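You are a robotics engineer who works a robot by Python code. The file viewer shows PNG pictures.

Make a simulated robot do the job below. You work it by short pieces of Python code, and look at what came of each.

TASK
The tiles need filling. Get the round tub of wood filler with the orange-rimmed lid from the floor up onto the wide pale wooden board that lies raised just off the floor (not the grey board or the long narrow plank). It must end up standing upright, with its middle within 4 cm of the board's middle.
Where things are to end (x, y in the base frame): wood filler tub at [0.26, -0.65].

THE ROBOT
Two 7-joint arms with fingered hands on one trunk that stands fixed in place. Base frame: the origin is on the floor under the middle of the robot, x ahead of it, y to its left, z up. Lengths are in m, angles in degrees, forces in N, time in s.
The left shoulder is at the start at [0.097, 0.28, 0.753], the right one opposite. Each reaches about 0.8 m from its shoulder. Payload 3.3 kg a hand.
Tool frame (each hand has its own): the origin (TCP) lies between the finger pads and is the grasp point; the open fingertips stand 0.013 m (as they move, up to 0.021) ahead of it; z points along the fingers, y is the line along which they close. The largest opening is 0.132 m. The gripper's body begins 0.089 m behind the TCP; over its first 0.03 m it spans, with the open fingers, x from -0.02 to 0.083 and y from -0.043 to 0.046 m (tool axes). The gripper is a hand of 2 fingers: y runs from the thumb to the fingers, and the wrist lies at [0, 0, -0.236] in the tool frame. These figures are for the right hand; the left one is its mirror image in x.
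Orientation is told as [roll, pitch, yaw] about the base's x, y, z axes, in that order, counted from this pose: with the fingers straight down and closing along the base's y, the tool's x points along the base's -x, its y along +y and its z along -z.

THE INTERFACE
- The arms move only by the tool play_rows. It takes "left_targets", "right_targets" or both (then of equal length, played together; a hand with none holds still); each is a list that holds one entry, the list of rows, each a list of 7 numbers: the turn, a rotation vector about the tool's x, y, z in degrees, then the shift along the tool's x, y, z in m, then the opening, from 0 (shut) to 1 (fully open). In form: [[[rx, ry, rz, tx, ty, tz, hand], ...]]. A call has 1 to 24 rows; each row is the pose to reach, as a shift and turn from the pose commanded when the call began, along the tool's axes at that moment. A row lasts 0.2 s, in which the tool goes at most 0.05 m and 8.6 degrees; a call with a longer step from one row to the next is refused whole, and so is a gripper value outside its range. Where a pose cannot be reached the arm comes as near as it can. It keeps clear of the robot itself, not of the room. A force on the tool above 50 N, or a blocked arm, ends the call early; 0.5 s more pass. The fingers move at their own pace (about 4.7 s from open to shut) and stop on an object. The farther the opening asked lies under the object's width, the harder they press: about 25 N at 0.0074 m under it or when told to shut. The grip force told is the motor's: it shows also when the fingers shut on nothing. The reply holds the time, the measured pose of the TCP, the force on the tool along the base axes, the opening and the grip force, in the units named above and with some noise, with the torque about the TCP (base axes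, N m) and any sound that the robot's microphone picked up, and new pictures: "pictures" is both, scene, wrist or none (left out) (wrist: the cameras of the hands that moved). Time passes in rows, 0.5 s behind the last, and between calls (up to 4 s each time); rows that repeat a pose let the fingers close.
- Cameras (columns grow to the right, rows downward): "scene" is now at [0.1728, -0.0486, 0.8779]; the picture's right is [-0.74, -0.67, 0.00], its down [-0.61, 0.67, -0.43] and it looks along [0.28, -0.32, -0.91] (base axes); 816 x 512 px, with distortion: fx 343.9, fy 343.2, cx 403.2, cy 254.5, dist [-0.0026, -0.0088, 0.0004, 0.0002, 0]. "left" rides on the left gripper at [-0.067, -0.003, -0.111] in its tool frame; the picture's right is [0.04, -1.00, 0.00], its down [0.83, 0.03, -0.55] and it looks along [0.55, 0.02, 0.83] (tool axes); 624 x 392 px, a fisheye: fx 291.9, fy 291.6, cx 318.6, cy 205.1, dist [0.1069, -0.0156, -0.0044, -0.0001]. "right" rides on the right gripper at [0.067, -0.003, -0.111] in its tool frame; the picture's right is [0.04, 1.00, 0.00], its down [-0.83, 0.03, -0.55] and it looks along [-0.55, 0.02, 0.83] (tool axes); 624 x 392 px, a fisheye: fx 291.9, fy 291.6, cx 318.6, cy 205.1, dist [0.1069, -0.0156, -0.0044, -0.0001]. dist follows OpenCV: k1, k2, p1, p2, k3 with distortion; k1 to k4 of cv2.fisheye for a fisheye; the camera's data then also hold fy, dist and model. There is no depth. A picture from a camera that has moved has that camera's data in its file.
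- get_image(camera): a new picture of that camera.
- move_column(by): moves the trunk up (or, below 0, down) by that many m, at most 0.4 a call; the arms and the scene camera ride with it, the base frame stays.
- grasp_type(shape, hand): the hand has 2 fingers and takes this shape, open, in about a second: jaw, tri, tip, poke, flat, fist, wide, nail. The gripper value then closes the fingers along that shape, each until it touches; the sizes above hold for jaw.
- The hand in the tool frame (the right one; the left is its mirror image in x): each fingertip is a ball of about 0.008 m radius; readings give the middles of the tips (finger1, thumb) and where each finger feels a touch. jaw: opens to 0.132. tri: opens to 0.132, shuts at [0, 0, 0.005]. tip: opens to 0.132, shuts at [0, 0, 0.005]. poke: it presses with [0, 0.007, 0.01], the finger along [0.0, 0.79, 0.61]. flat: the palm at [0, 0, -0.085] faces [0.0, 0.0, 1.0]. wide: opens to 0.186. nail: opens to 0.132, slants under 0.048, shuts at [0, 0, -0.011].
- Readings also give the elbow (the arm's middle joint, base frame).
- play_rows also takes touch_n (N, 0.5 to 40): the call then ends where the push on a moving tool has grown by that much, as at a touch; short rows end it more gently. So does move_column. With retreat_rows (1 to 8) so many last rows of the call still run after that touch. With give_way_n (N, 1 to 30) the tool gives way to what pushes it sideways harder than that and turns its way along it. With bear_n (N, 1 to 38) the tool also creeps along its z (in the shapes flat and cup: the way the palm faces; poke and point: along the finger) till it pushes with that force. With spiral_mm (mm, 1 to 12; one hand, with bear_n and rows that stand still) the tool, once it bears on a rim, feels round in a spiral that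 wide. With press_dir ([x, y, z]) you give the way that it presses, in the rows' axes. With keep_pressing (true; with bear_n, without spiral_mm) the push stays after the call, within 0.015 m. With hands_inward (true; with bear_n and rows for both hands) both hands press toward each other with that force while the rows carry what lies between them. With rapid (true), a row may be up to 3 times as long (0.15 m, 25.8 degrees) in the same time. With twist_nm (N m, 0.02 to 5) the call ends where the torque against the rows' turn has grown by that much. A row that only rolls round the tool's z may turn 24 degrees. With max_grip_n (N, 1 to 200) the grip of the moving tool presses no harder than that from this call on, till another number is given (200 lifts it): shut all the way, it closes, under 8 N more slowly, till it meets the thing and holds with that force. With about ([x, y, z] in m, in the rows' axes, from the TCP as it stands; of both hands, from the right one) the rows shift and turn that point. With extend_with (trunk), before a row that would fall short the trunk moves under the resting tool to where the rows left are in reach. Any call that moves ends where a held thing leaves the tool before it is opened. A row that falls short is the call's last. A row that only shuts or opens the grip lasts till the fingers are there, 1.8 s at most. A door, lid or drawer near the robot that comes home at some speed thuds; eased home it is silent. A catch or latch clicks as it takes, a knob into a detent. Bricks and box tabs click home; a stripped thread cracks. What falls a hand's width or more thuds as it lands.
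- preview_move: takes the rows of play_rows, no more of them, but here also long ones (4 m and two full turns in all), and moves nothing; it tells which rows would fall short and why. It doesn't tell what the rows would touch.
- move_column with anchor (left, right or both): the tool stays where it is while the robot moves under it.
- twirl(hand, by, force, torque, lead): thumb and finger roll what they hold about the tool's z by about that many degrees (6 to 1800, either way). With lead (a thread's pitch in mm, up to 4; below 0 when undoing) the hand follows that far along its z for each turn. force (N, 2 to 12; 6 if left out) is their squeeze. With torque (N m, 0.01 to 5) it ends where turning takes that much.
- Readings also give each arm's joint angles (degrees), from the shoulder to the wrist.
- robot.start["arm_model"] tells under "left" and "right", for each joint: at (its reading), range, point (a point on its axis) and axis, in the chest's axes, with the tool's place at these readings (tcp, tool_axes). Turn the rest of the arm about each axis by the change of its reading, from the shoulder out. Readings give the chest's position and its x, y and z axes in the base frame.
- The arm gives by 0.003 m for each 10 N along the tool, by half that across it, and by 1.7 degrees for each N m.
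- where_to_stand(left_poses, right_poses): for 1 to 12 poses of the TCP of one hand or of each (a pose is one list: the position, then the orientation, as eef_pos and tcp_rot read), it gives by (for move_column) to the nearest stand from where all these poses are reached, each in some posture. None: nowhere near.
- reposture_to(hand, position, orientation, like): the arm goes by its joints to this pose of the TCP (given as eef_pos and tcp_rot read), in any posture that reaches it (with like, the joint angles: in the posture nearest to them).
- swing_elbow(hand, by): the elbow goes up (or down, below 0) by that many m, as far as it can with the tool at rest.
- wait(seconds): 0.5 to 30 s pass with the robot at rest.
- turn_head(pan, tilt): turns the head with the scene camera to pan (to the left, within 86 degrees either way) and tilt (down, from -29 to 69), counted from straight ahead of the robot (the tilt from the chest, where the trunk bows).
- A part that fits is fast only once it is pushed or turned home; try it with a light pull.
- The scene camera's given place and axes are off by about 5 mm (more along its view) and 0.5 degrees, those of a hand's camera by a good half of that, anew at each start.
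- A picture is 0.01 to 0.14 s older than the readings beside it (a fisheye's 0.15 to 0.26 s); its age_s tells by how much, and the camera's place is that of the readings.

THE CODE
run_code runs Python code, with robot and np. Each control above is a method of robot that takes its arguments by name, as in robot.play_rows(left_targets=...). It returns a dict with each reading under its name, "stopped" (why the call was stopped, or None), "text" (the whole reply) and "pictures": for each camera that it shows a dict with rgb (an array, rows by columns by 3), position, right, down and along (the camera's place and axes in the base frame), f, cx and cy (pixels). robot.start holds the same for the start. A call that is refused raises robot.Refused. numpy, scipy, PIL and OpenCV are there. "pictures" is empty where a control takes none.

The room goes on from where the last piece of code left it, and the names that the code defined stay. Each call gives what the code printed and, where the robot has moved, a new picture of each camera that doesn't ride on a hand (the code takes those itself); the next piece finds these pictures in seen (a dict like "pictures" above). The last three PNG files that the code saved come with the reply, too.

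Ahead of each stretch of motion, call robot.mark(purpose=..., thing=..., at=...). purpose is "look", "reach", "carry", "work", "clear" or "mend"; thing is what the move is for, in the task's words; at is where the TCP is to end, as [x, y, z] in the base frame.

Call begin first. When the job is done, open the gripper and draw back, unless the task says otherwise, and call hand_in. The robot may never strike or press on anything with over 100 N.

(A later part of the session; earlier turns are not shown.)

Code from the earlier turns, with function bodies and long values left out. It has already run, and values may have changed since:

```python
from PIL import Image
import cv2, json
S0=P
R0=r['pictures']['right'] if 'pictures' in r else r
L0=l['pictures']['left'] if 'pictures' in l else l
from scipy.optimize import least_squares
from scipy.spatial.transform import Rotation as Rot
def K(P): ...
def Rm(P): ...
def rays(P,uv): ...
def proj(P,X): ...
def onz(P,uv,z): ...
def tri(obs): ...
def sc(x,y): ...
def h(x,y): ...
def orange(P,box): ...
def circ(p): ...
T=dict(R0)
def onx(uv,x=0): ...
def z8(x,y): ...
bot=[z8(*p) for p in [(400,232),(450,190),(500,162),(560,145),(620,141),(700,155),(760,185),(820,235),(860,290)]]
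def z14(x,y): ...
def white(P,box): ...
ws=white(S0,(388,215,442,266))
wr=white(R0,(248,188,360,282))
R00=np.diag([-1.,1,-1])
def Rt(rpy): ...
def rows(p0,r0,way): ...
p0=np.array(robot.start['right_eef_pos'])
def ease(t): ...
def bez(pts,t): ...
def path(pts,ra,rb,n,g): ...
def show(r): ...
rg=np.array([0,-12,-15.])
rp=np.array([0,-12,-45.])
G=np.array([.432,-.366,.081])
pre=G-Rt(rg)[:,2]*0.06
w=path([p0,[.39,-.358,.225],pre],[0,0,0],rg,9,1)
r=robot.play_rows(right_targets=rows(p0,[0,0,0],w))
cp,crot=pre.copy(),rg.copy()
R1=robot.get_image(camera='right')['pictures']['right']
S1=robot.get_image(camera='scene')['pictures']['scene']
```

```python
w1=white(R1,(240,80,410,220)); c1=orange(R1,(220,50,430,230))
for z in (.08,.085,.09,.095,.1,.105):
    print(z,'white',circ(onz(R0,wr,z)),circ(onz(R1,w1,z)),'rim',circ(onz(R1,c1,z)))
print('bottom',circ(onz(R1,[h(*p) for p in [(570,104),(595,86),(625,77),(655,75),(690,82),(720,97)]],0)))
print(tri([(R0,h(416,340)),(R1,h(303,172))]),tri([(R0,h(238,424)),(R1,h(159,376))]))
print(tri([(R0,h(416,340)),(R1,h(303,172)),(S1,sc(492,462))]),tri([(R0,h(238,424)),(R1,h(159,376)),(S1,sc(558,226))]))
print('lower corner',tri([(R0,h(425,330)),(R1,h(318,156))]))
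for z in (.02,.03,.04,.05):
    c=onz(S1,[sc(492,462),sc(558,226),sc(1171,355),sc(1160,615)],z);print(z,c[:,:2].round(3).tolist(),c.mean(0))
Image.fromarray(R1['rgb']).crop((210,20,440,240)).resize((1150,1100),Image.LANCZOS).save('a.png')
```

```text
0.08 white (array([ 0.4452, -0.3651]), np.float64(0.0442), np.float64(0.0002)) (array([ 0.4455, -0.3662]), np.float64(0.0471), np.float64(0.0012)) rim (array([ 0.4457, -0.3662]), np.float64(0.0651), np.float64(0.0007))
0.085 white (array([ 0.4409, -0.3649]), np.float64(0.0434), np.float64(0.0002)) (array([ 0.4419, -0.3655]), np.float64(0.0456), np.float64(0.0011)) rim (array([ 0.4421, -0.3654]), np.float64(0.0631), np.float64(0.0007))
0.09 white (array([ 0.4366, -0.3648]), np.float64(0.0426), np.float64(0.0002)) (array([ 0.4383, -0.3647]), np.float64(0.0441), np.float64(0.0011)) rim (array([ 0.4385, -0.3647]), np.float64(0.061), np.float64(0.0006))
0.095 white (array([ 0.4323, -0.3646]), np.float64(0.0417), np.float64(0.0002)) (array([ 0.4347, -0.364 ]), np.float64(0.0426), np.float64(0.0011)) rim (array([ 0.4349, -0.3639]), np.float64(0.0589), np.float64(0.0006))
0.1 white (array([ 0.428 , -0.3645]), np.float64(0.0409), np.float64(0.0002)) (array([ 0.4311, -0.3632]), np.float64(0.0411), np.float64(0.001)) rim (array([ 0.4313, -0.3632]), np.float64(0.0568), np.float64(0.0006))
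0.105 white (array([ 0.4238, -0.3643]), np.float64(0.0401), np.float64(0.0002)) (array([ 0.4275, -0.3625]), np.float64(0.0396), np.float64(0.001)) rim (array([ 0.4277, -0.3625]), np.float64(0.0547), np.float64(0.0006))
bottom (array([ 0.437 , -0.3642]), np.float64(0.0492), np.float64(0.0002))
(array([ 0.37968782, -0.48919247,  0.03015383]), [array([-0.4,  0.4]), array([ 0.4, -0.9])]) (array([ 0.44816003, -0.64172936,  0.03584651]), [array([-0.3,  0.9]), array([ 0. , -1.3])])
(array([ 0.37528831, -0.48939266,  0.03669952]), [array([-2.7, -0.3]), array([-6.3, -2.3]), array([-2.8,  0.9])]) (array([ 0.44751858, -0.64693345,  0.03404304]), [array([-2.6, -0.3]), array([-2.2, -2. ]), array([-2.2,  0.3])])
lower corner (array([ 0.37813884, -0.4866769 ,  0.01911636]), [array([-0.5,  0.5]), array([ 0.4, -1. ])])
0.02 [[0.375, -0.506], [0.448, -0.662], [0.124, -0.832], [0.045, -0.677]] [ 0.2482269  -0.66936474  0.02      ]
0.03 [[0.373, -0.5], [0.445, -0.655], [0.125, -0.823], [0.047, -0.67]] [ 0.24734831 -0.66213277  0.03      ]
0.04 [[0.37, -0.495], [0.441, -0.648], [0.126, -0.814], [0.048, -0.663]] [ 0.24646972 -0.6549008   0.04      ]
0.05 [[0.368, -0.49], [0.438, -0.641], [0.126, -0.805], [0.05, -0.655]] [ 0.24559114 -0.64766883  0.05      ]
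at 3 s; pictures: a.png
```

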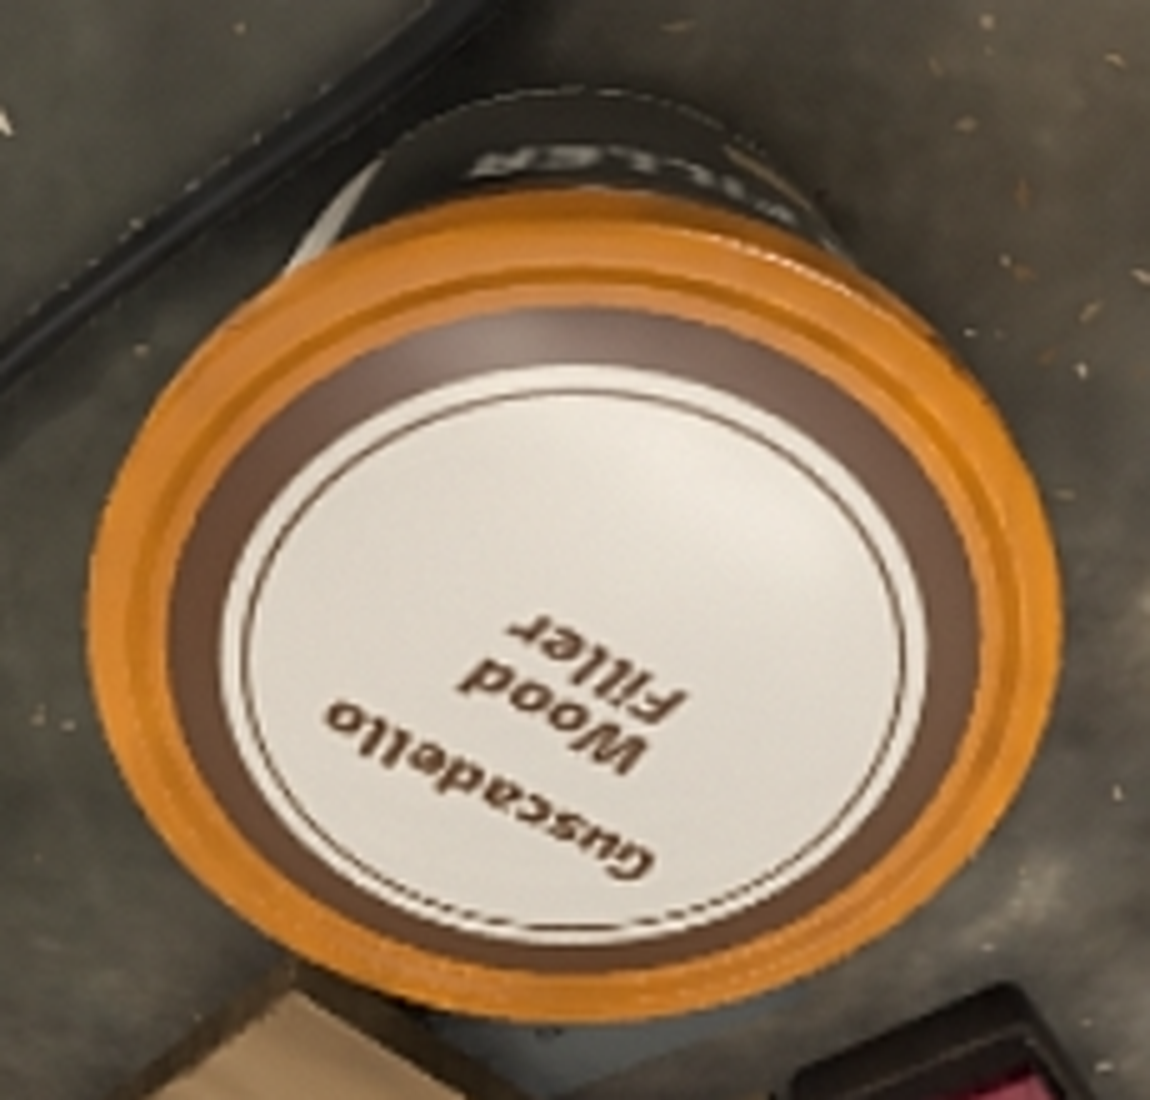

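```python
G=np.array([.4345,-.366,.084])
robot.mark(purpose='reach',thing='wood filler tub',at=G.tolist())
w=[(cp+(G-cp)*i/10,rg,1) for i in range(1,11)]
r=robot.play_rows(right_targets=rows(cp,crot,w),touch_n=6); show(r)
cp=G.copy() if r['stopped'] is None else np.array(r['right_eef_pos'])
R2=robot.get_image(camera='right')['pictures']['right']
Image.fromarray(R2['rgb']).resize((1248,784),Image.LANCZOS).save('a.png')
w2=white(R2,(180,120,460,350))
for z in (.09,.095,.1,.105): print(z,circ(onz(R2,w2,z)))
```

```text
None
time_s: 5.5
right_eef_pos: [0.4333, -0.3661, 0.0849]
right_tcp_rot: [0.0, -11.7, -14.7]
right_ft_force: [-0.8, -0.4, -0.3]
right_moment: [0.02, 0.03, 0.0]
right_opening: 0.132
right_grasp_force: 0.1
right_shape: jaw
right_fingertips: [[-0.0001, 0.0734, 0.0047], [0.0009, -0.0741, 0.0052]]
right_joint angles: [44.7, 29.3, -53.3, 49.4, -29.1, -31.4, -6.2]
right_elbow: [0.2146, -0.4009, 0.5154]
right joints allow a turn about the tool's z of: [360.0, -240.0]
trunk travel left (down, up): [-0.041, 0.72]
chest position: [0.082, -0.0009, 0.76]
chest axes: [[0.9269, 0.0007, -0.3754], [0.0, 1.0, 0.0019], [0.3754, -0.0017, 0.9268]]
head pan, tilt: [-47.7, 64.6]
0.09 (array([ 0.4362, -0.3637]), np.float64(0.0424), np.float64(0.0001))
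0.095 (array([ 0.4312, -0.3627]), np.float64(0.0401), np.float64(0.0001))
0.1 (array([ 0.4263, -0.3618]), np.float64(0.0378), np.float64(0.0001))
0.105 (array([ 0.4213, -0.3608]), np.float64(0.0354), np.float64(0.0001))
at 6 s; pictures: scene, a.png
```

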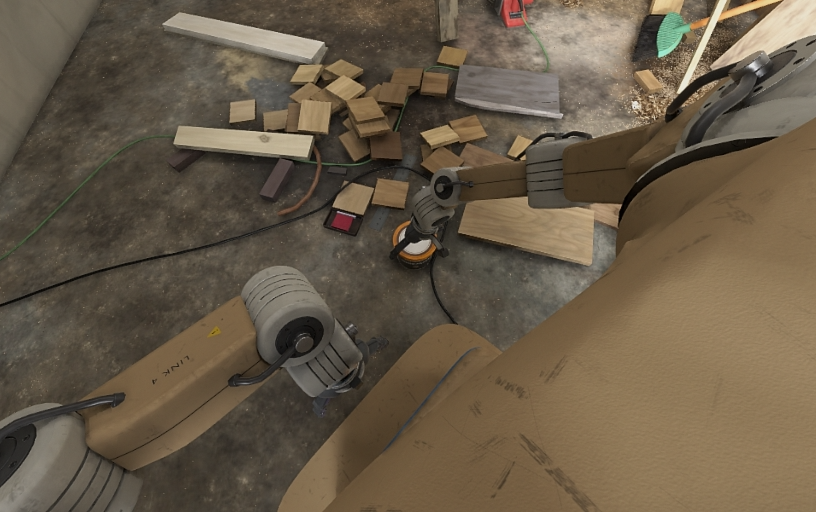

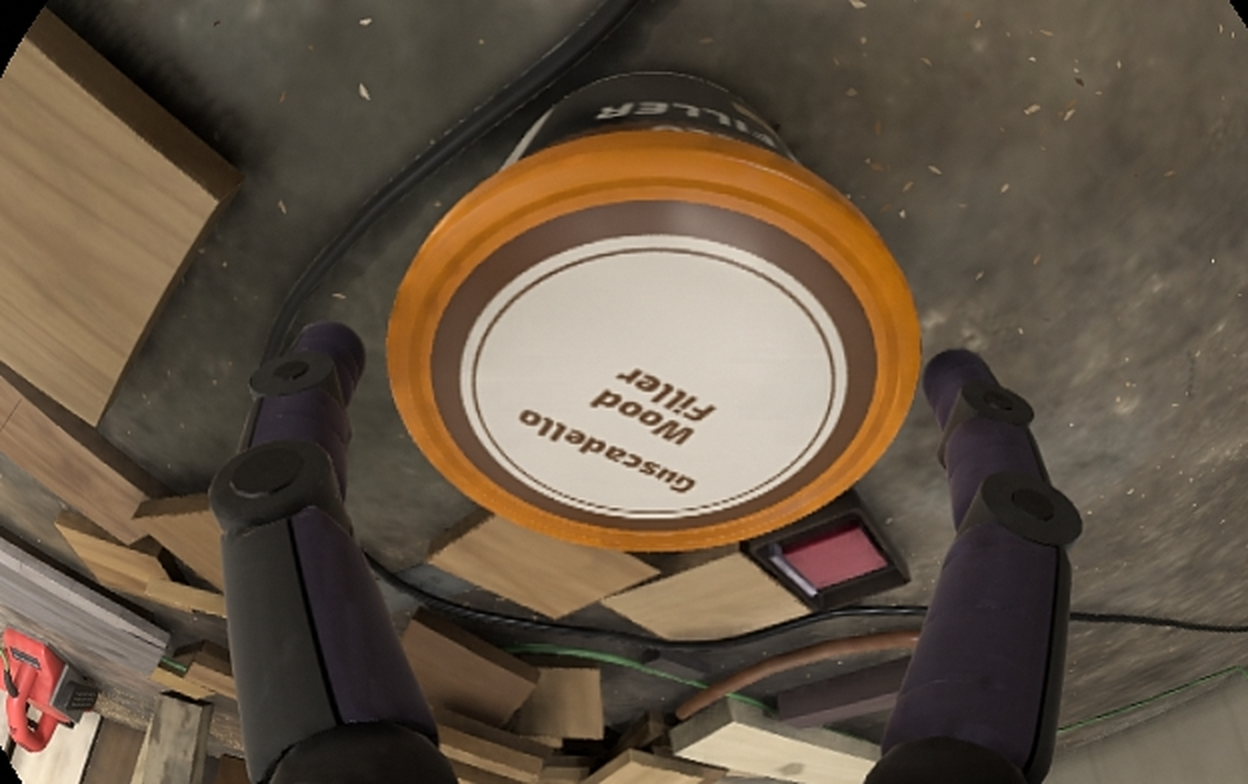

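```python
tips=np.array(r['right_fingertips'])
print(proj(T,tips)*2+.5)
im=cv2.resize(R2['rgb'],None,fx=2,fy=2,interpolation=cv2.INTER_CUBIC).copy()
for t in tips:
    d=t-T['position'];d/=np.linalg.norm(d);a=np.cross(d,[1,0,0]);a/=np.linalg.norm(a);b=np.cross(d,a)
    for q in proj(T,[t+.008*(np.cos(k)*a+np.sin(k)*b) for k in np.linspace(0,6.28,24)]): cv2.circle(im,tuple(int(round(v)) for v in q*2+.5),1,(0,255,0),-1)
Image.fromarray(im).crop((240,250,1060,560)).resize((1640,620)).save('a.png')
c2=orange(R2,(180,55,470,285))
for z in (.082,.085,.088,.091): print(z,circ(onz(R2,c2,z)))
print('bottom',circ(onz(R2,[h(*p) for p in [(560,101),(585,85),(615,75),(650,71),(690,77),(725,92),(750,108)]],0)))
```

```text
[[935.65337664 388.91597596]
 [331.94736498 362.66137203]]
0.082 (array([ 0.4439, -0.365 ]), np.float64(0.0647), np.float64(0.001))
0.085 (array([ 0.4409, -0.3645]), np.float64(0.0628), np.float64(0.001))
0.088 (array([ 0.438 , -0.3639]), np.float64(0.0608), np.float64(0.0009))
0.091 (array([ 0.435 , -0.3633]), np.float64(0.0588), np.float64(0.0009))
bottom (array([ 0.4346, -0.3637]), np.float64(0.0477), np.float64(0.0002))
at 6 s; pictures: a.png
```

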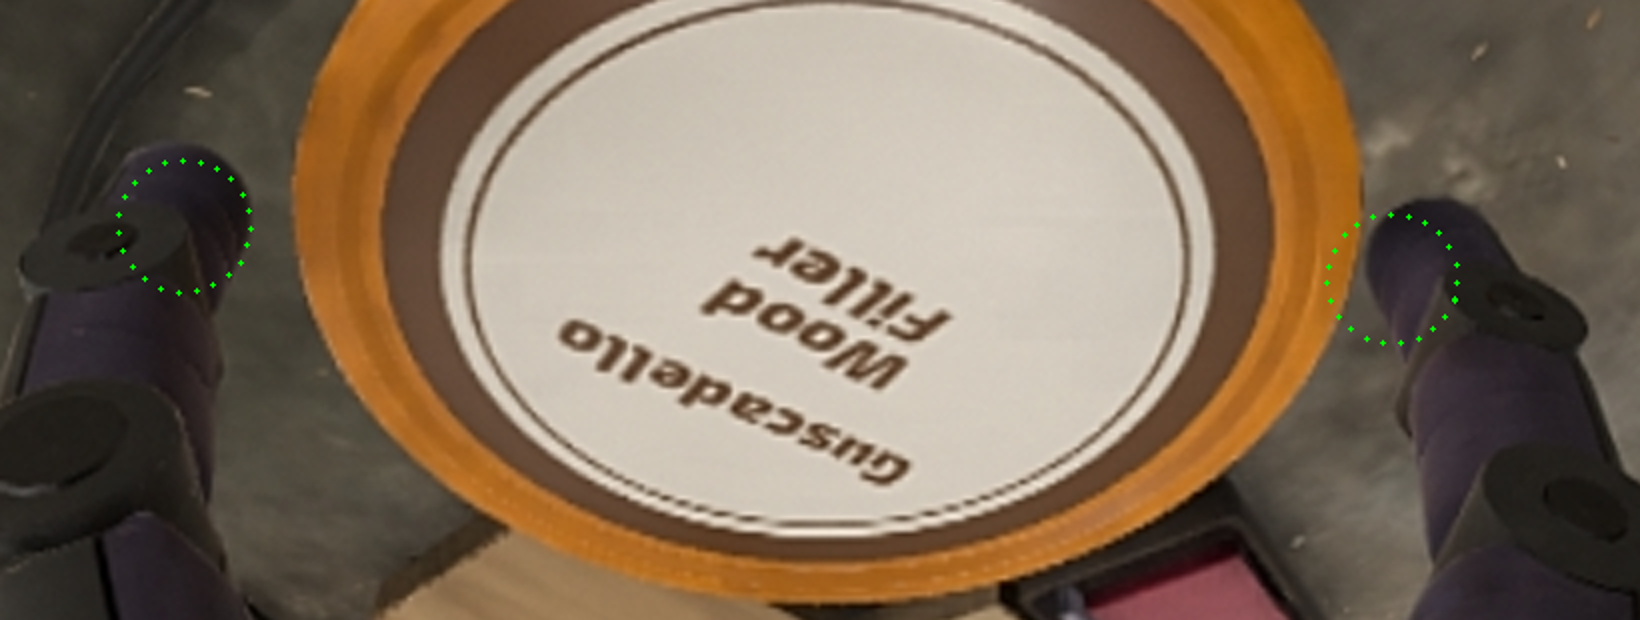

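```python
botR0=bot
botR1=[h(*p) for p in [(570,104),(595,86),(625,77),(655,75),(690,82),(720,97)]]
botR2=[h(*p) for p in [(560,101),(585,85),(615,75),(650,71),(690,77),(725,92),(750,108)]]
def white2(P,box):
    hsv=cv2.cvtColor(P['rgb'],cv2.COLOR_RGB2HSV)
    m=((hsv[...,1]<60)&(hsv[...,2]>168)).astype(np.uint8)
    mm=np.zeros_like(m); x0,y0,x1,y1=box; mm[y0:y1,x0:x1]=m[y0:y1,x0:x1]
    mm=cv2.morphologyEx(mm,cv2.MORPH_CLOSE,np.ones((5,5),np.uint8))
    c,_=cv2.findContours(mm,cv2.RETR_EXTERNAL,cv2.CHAIN_APPROX_NONE)
    q=cv2.convexHull(max(c,key=cv2.contourArea)).reshape(-1,2).astype(float)
    d=q-q.mean(0); return q+0.35*d/np.linalg.norm(d,axis=1)[:,None]
W=[white2(R0,(248,188,360,282)),white2(R1,(240,80,410,220)),white2(R2,(180,105,460,350))]
def q4(x,y): return h(240+x/2,250+y/2)
tipL=[q4(*p) for p in [(130,160),(150,147),(180,142),(215,150),(240,172),(251,205)]]
tipR=[q4(*p) for p in [(1366,262),(1372,232),(1395,207),(1430,197),(1465,203),(1488,220)]]
def adj(P,x):
    Q=dict(P);M=Rm(P);Q['position']=P['position']+M@x[:3];M=M@Rot.from_rotvec(x[3:6]).as_matrix()
    Q['right'],Q['down'],Q['along']=M.T;return Q
def res(x):
    o=[x[:3]/[.003,.003,.005],x[3:6]/.005]
    for P,w_,b in zip((R0,R1,R2),W,(botR0,botR1,botR2)):
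        Q=adj(P,x)
        o.append((np.linalg.norm(onz(Q,w_,x[8])[:,:2]-x[6:8],axis=1)-x[9])/.0005*np.sqrt(4/len(w_)))
        o.append((np.linalg.norm(onz(Q,b,0.001)[:,:2]-x[6:8],axis=1)-x[10])/.001*np.sqrt(2/len(b)))
    Q=adj(T,x)
    for t,uv in zip(tips,(tipR,tipL)):
        o.append((np.linalg.norm(np.cross(rays(Q,uv),t-Q['position']),axis=1)-.008)/.0005)
    return np.concatenate(o)
f=least_squares(res,[0,0,0,0,0,0,.435,-.364,.09,.042,.047],x_scale=.001);X=f.x;print(X.round(4),f.cost)
for P,w_ in zip((R0,R1,R2),W): print(circ(onz(adj(P,X),w_,X[8])))
for dz in (-.004,-.002,0,.002): print(dz,circ(onz(adj(R2,X),c2,X[8]+dz)))
print(tri([(adj(R0,X),h(416,340)),(adj(R1,X),h(303,172)),(adj(R2,X),h(220,203))]),tri([(adj(R0,X),h(238,424)),(adj(R1,X),h(159,376)),(adj(R2,X),h(96,427))]))
```

```text
[-0.0022  0.001   0.0051 -0.0044 -0.0036  0.0019  0.4448 -0.3686  0.084
  0.0444  0.0531] 28.571526113668025
(array([ 0.4444, -0.3682]), np.float64(0.0436), np.float64(0.0002))
(array([ 0.446 , -0.3692]), np.float64(0.0451), np.float64(0.0002))
(array([ 0.4439, -0.3681]), np.float64(0.0443), np.float64(0.0002))
-0.004 (array([ 0.4477, -0.3687]), np.float64(0.0646), np.float64(0.0011))
-0.002 (array([ 0.4457, -0.3683]), np.float64(0.0632), np.float64(0.0011))
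0 (array([ 0.4437, -0.3679]), np.float64(0.0619), np.float64(0.001))
0.002 (array([ 0.4417, -0.3675]), np.float64(0.0606), np.float64(0.001))
(array([ 0.38437354, -0.49284623,  0.02617022]), [array([-0.4, -0. ]), array([ 1.7, -1.1]), array([-1.4,  1.1])]) (array([ 0.45421231, -0.64902718,  0.02965256]), [array([-0.6,  0.3]), array([ 1.8, -1.8]), array([-1.3,  1.4])])
at 6 s; pictures: none, as the robot has not moved
```

```python
G=cp+np.array([.0095,-.0012,-.0075])
robot.mark(purpose='reach',thing='wood filler tub',at=G.tolist())
w=[(cp+(G-cp)*i/3,rg,1) for i in range(1,4)]
r=robot.play_rows(right_targets=rows(cp,crot,w),touch_n=5); show(r)
cp=G.copy() if r['stopped'] is None else np.array(r['right_eef_pos'])
R3=robot.get_image(camera='right')['pictures']['right']
Image.fromarray(R3['rgb']).resize((1248,784),Image.LANCZOS).save('a.png')
if r['stopped'] is None:
    r=robot.play_rows(right_targets=[[[0,0,0,0,0,0,0]]]); show(r)
    R4=robot.get_image(camera='right')['pictures']['right']
    Image.fromarray(R4['rgb']).resize((1248,784),Image.LANCZOS).save('b.png')
```

```text
None
time_s: 6.5
right_eef_pos: [0.4437, -0.3665, 0.0774]
right_tcp_rot: [-0.1, -11.7, -14.9]
right_ft_force: [-0.3, -0.3, 0.0]
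right_moment: [-0.01, 0.01, 0.0]
right_opening: 0.132
right_grasp_force: 0.1
right_shape: jaw
right_fingertips: [[-0.0001, 0.0734, 0.0047], [0.0009, -0.0741, 0.0052]]
right_joint angles: [47.3, 25.9, -53.8, 41.3, -28.0, -28.0, -9.0]
right_elbow: [0.2301, -0.3865, 0.5131]
right joints allow a turn about the tool's z of: [360.0, -240.0]
trunk travel left (down, up): [-0.041, 0.72]
chest position: [0.082, -0.0009, 0.76]
chest axes: [[0.9268, 0.0006, -0.3755], [0.0, 1.0, 0.0018], [0.3755, -0.0017, 0.9268]]
head pan, tilt: [-47.7, 64.6]
None
time_s: 8.2
right_eef_pos: [0.4414, -0.3682, 0.0762]
right_tcp_rot: [-0.3, -11.7, -14.7]
right_ft_force: [0.5, -1.0, 0.2]
right_mean force: [0.01, -0.64, 0.04]
right_moment: [0.01, 0.02, -0.02]
right_opening: 0.1073
right_grasp_force: 24.9
right_shape: jaw
right_fingertips: [[-0.0001, 0.0603, 0.005], [0.0004, -0.061, 0.005]]
right_touch: [[-0.0003, 0.059, -0.0082], [0.0003, -0.0571, -0.0166]]
right_joint angles: [47.4, 25.7, -54.0, 40.6, -27.8, -27.8, -9.3]
right_elbow: [0.2278, -0.3858, 0.5139]
right joints allow a turn about the tool's z of: [360.0, -240.0]
trunk travel left (down, up): [-0.041, 0.72]
chest position: [0.0822, -0.0011, 0.7599]
chest axes: [[0.9267, 0.0008, -0.3759], [0.0, 1.0, 0.0021], [0.3759, -0.002, 0.9267]]
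head pan, tilt: [-47.7, 64.6]
at 8 s; pictures: scene, a.png, b.png
```

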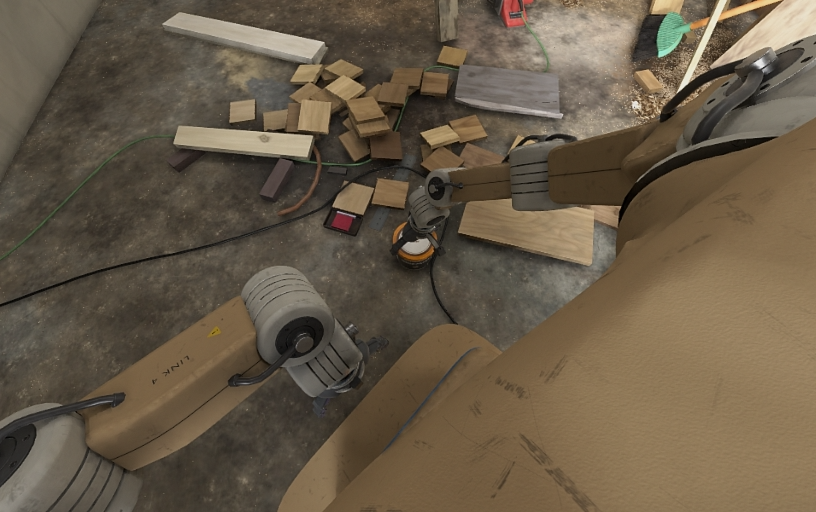

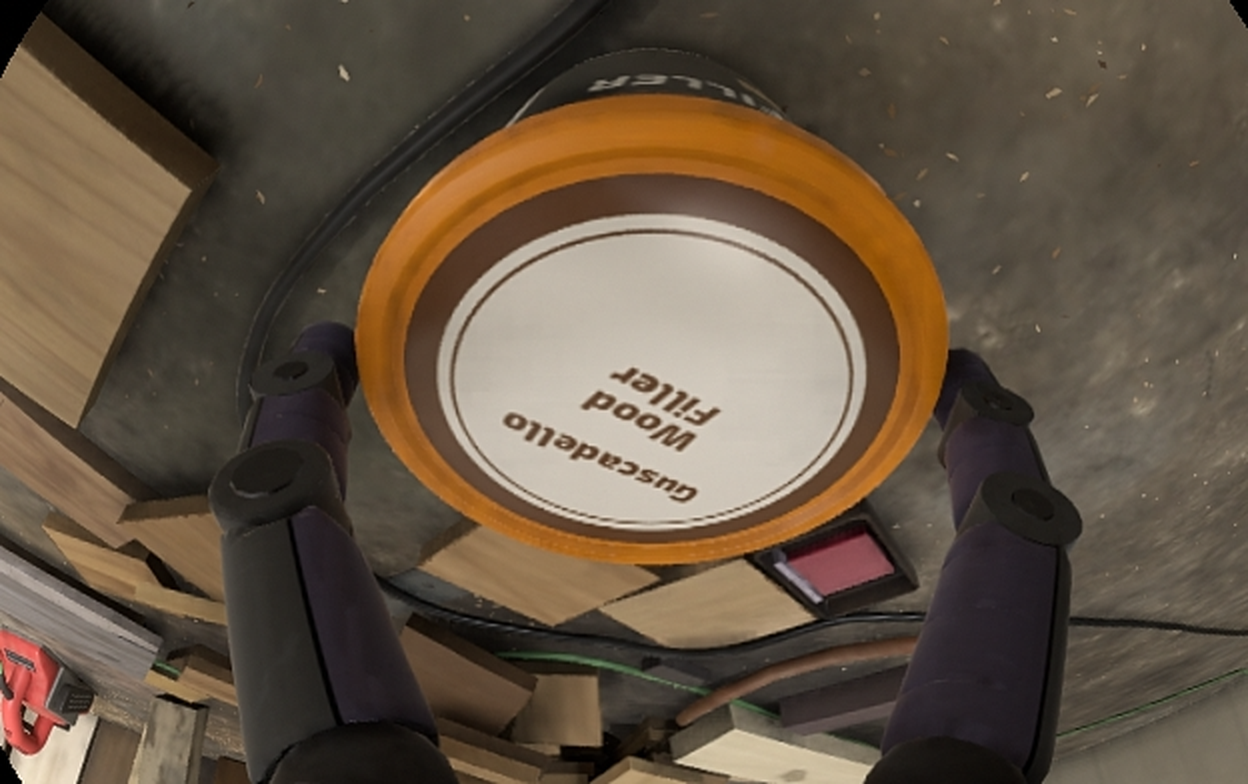

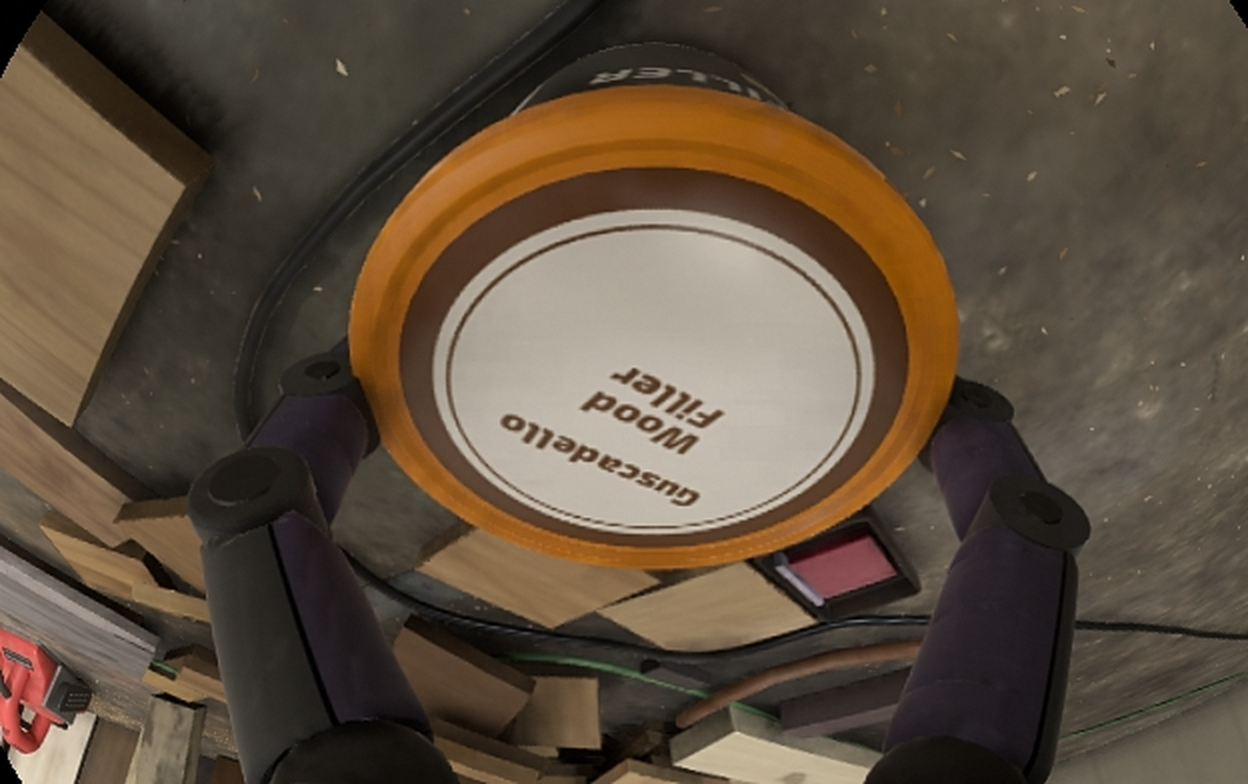

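```python
D=np.array([.258,-.652,.112])
robot.mark(purpose='carry',thing='wood filler tub',at=D.tolist())
up=cp+np.array([-.008,-.014,.075])
w=path([cp,cp+[0,0,.05],up],rg,rg,7,0)
r=robot.play_rows(right_targets=rows(cp,crot,w)); show(r)
cp=up.copy()
R5=robot.get_image(camera='right')['pictures']['right']
Image.fromarray(R5['rgb']).resize((1248,784),Image.LANCZOS).save('a.png')
L5=robot.get_image(camera='left')['pictures']['left']
Image.fromarray(L5['rgb']).save('b.png')
```

```text
None
time_s: 10.0
right_eef_pos: [0.435, -0.3822, 0.1542]
right_tcp_rot: [-0.1, -11.8, -14.8]
right_ft_force: [-0.2, 0.0, -0.4]
right_moment: [-0.02, 0.01, 0.02]
right_opening: 0.1043
right_grasp_force: 24.9
right_shape: jaw
right_fingertips: [[-0.0001, 0.0603, 0.005], [-0.0004, -0.0603, 0.0052]]
right_touch: [[-0.0006, 0.0596, -0.009], [-0.0005, -0.0559, -0.0164]]
right_joint angles: [42.4, 39.9, -46.1, 71.5, -43.4, -40.6, 4.9]
right_elbow: [0.1977, -0.451, 0.5393]
right joints allow a turn about the tool's z of: [300.0, -230.0]
trunk travel left (down, up): [-0.041, 0.72]
chest position: [0.0819, -0.0011, 0.76]
chest axes: [[0.9269, 0.0008, -0.3753], [0.0, 1.0, 0.0021], [0.3753, -0.0019, 0.9269]]
head pan, tilt: [-47.7, 64.6]
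heard: pop
at 10 s; pictures: scene, a.png, b.png
```

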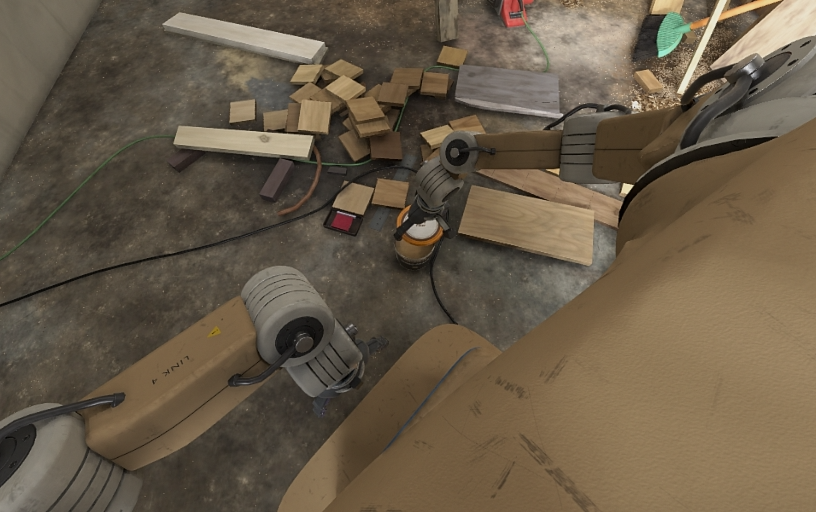

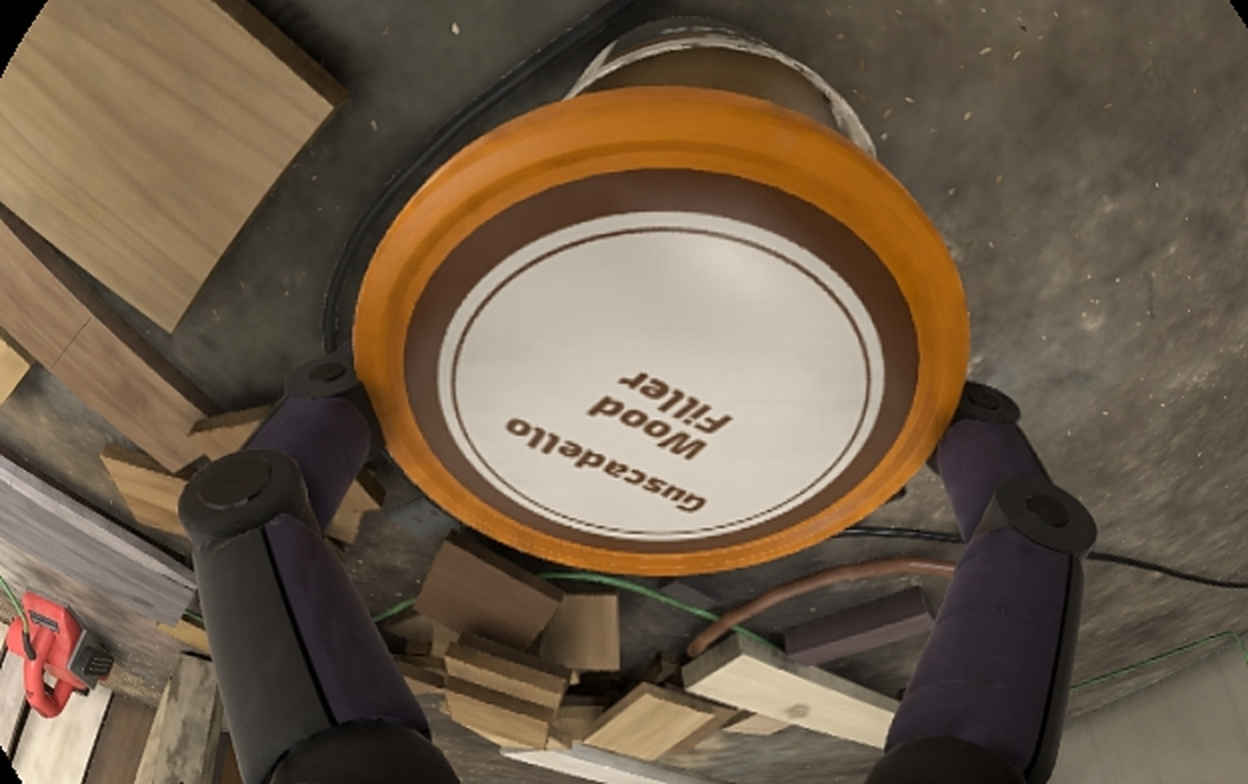

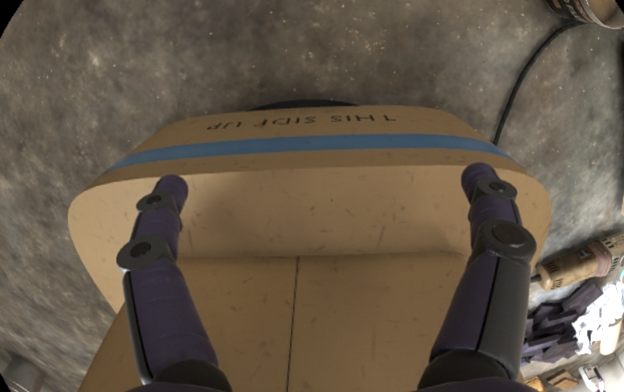

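```python
R5=robot.get_image(camera='right')['pictures']['right']
S5=robot.get_image(camera='scene')['pictures']['scene']
r5=r
Image.fromarray(R5['rgb']).crop((260,0,460,100)).resize((1600,800),Image.LANCZOS).save('a.png')
a=Image.new('RGB',(1680,1080))
a.paste(Image.fromarray(S0['rgb']).crop((380,190,450,280)).resize((840,1080),Image.LANCZOS),(0,0));a.paste(Image.fromarray(S5['rgb']).crop((380,190,450,280)).resize((840,1080),Image.LANCZOS),(840,0));a.save('b.png')
a=Image.new('RGB',(1248,1200))
a.paste(Image.fromarray(L0['rgb']).crop((520,0,624,50)).resize((1248,600),Image.LANCZOS),(0,0));a.paste(Image.fromarray(L5['rgb']).crop((520,0,624,50)).resize((1248,600),Image.LANCZOS),(0,600));a.save('c.png')
Xc=np.array([-.0022,.001,.005,0,0,0])
def fitlid(P,uv,rad,c0):
    d=rays(P,uv)
    def f(x):
        n=np.array([x[3],x[4],1.]);n/=np.linalg.norm(n)
        t=((x[:3]-P['position'])@n)/(d@n)
        return np.linalg.norm(P['position']+d*t[:,None]-x[:3],axis=1)-rad
    s=least_squares(f,[*c0,0,0],x_scale=[.001]*3+[.01]*2);return s.x[:3].round(4),np.degrees(s.x[3:]).round(1),np.std(s.fun).round(5)
for nm,P,z in (('R2',R2,.09),('R3',R3,.09),('R4',R4,.09),('R5',R5,.167)):
    print(nm,P['position'],fitlid(adj(P,Xc),white2(P,(180,100,460,290)),.0417,[.438,-.367,z]))
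print('R1',fitlid(adj(R1,Xc),W[1],.0417,[.438,-.367,.09]),'R0',fitlid(adj(R0,Xc),W[0],.0417,[.438,-.367,.09]))
```

```text
R2 [ 0.3467 -0.3464  0.1806] (array([ 0.4383, -0.3665,  0.0888]), array([-0.4,  0. ]), np.float64(6e-05))
R3 [ 0.3562 -0.347   0.1724] (array([ 0.4396, -0.3661,  0.0897]), array([-0.4,  0. ]), np.float64(7e-05))
R4 [ 0.3566 -0.348   0.1704] (array([ 0.438 , -0.3665,  0.0899]), array([-0.3, -0.2]), np.float64(8e-05))
R5 [ 0.3485 -0.3609  0.2471] (array([ 0.43  , -0.3777,  0.1686]), array([-0.9, -0.3]), np.float64(6e-05))
R1 (array([ 0.4375, -0.3668,  0.0944]), array([-0.4,  0.2]), np.float64(7e-05)) R0 (array([ 0.4346, -0.3666,  0.0932]), array([-0.5, -0. ]), np.float64(0.00016))
at 10 s; pictures: a.png, b.png, c.png
```

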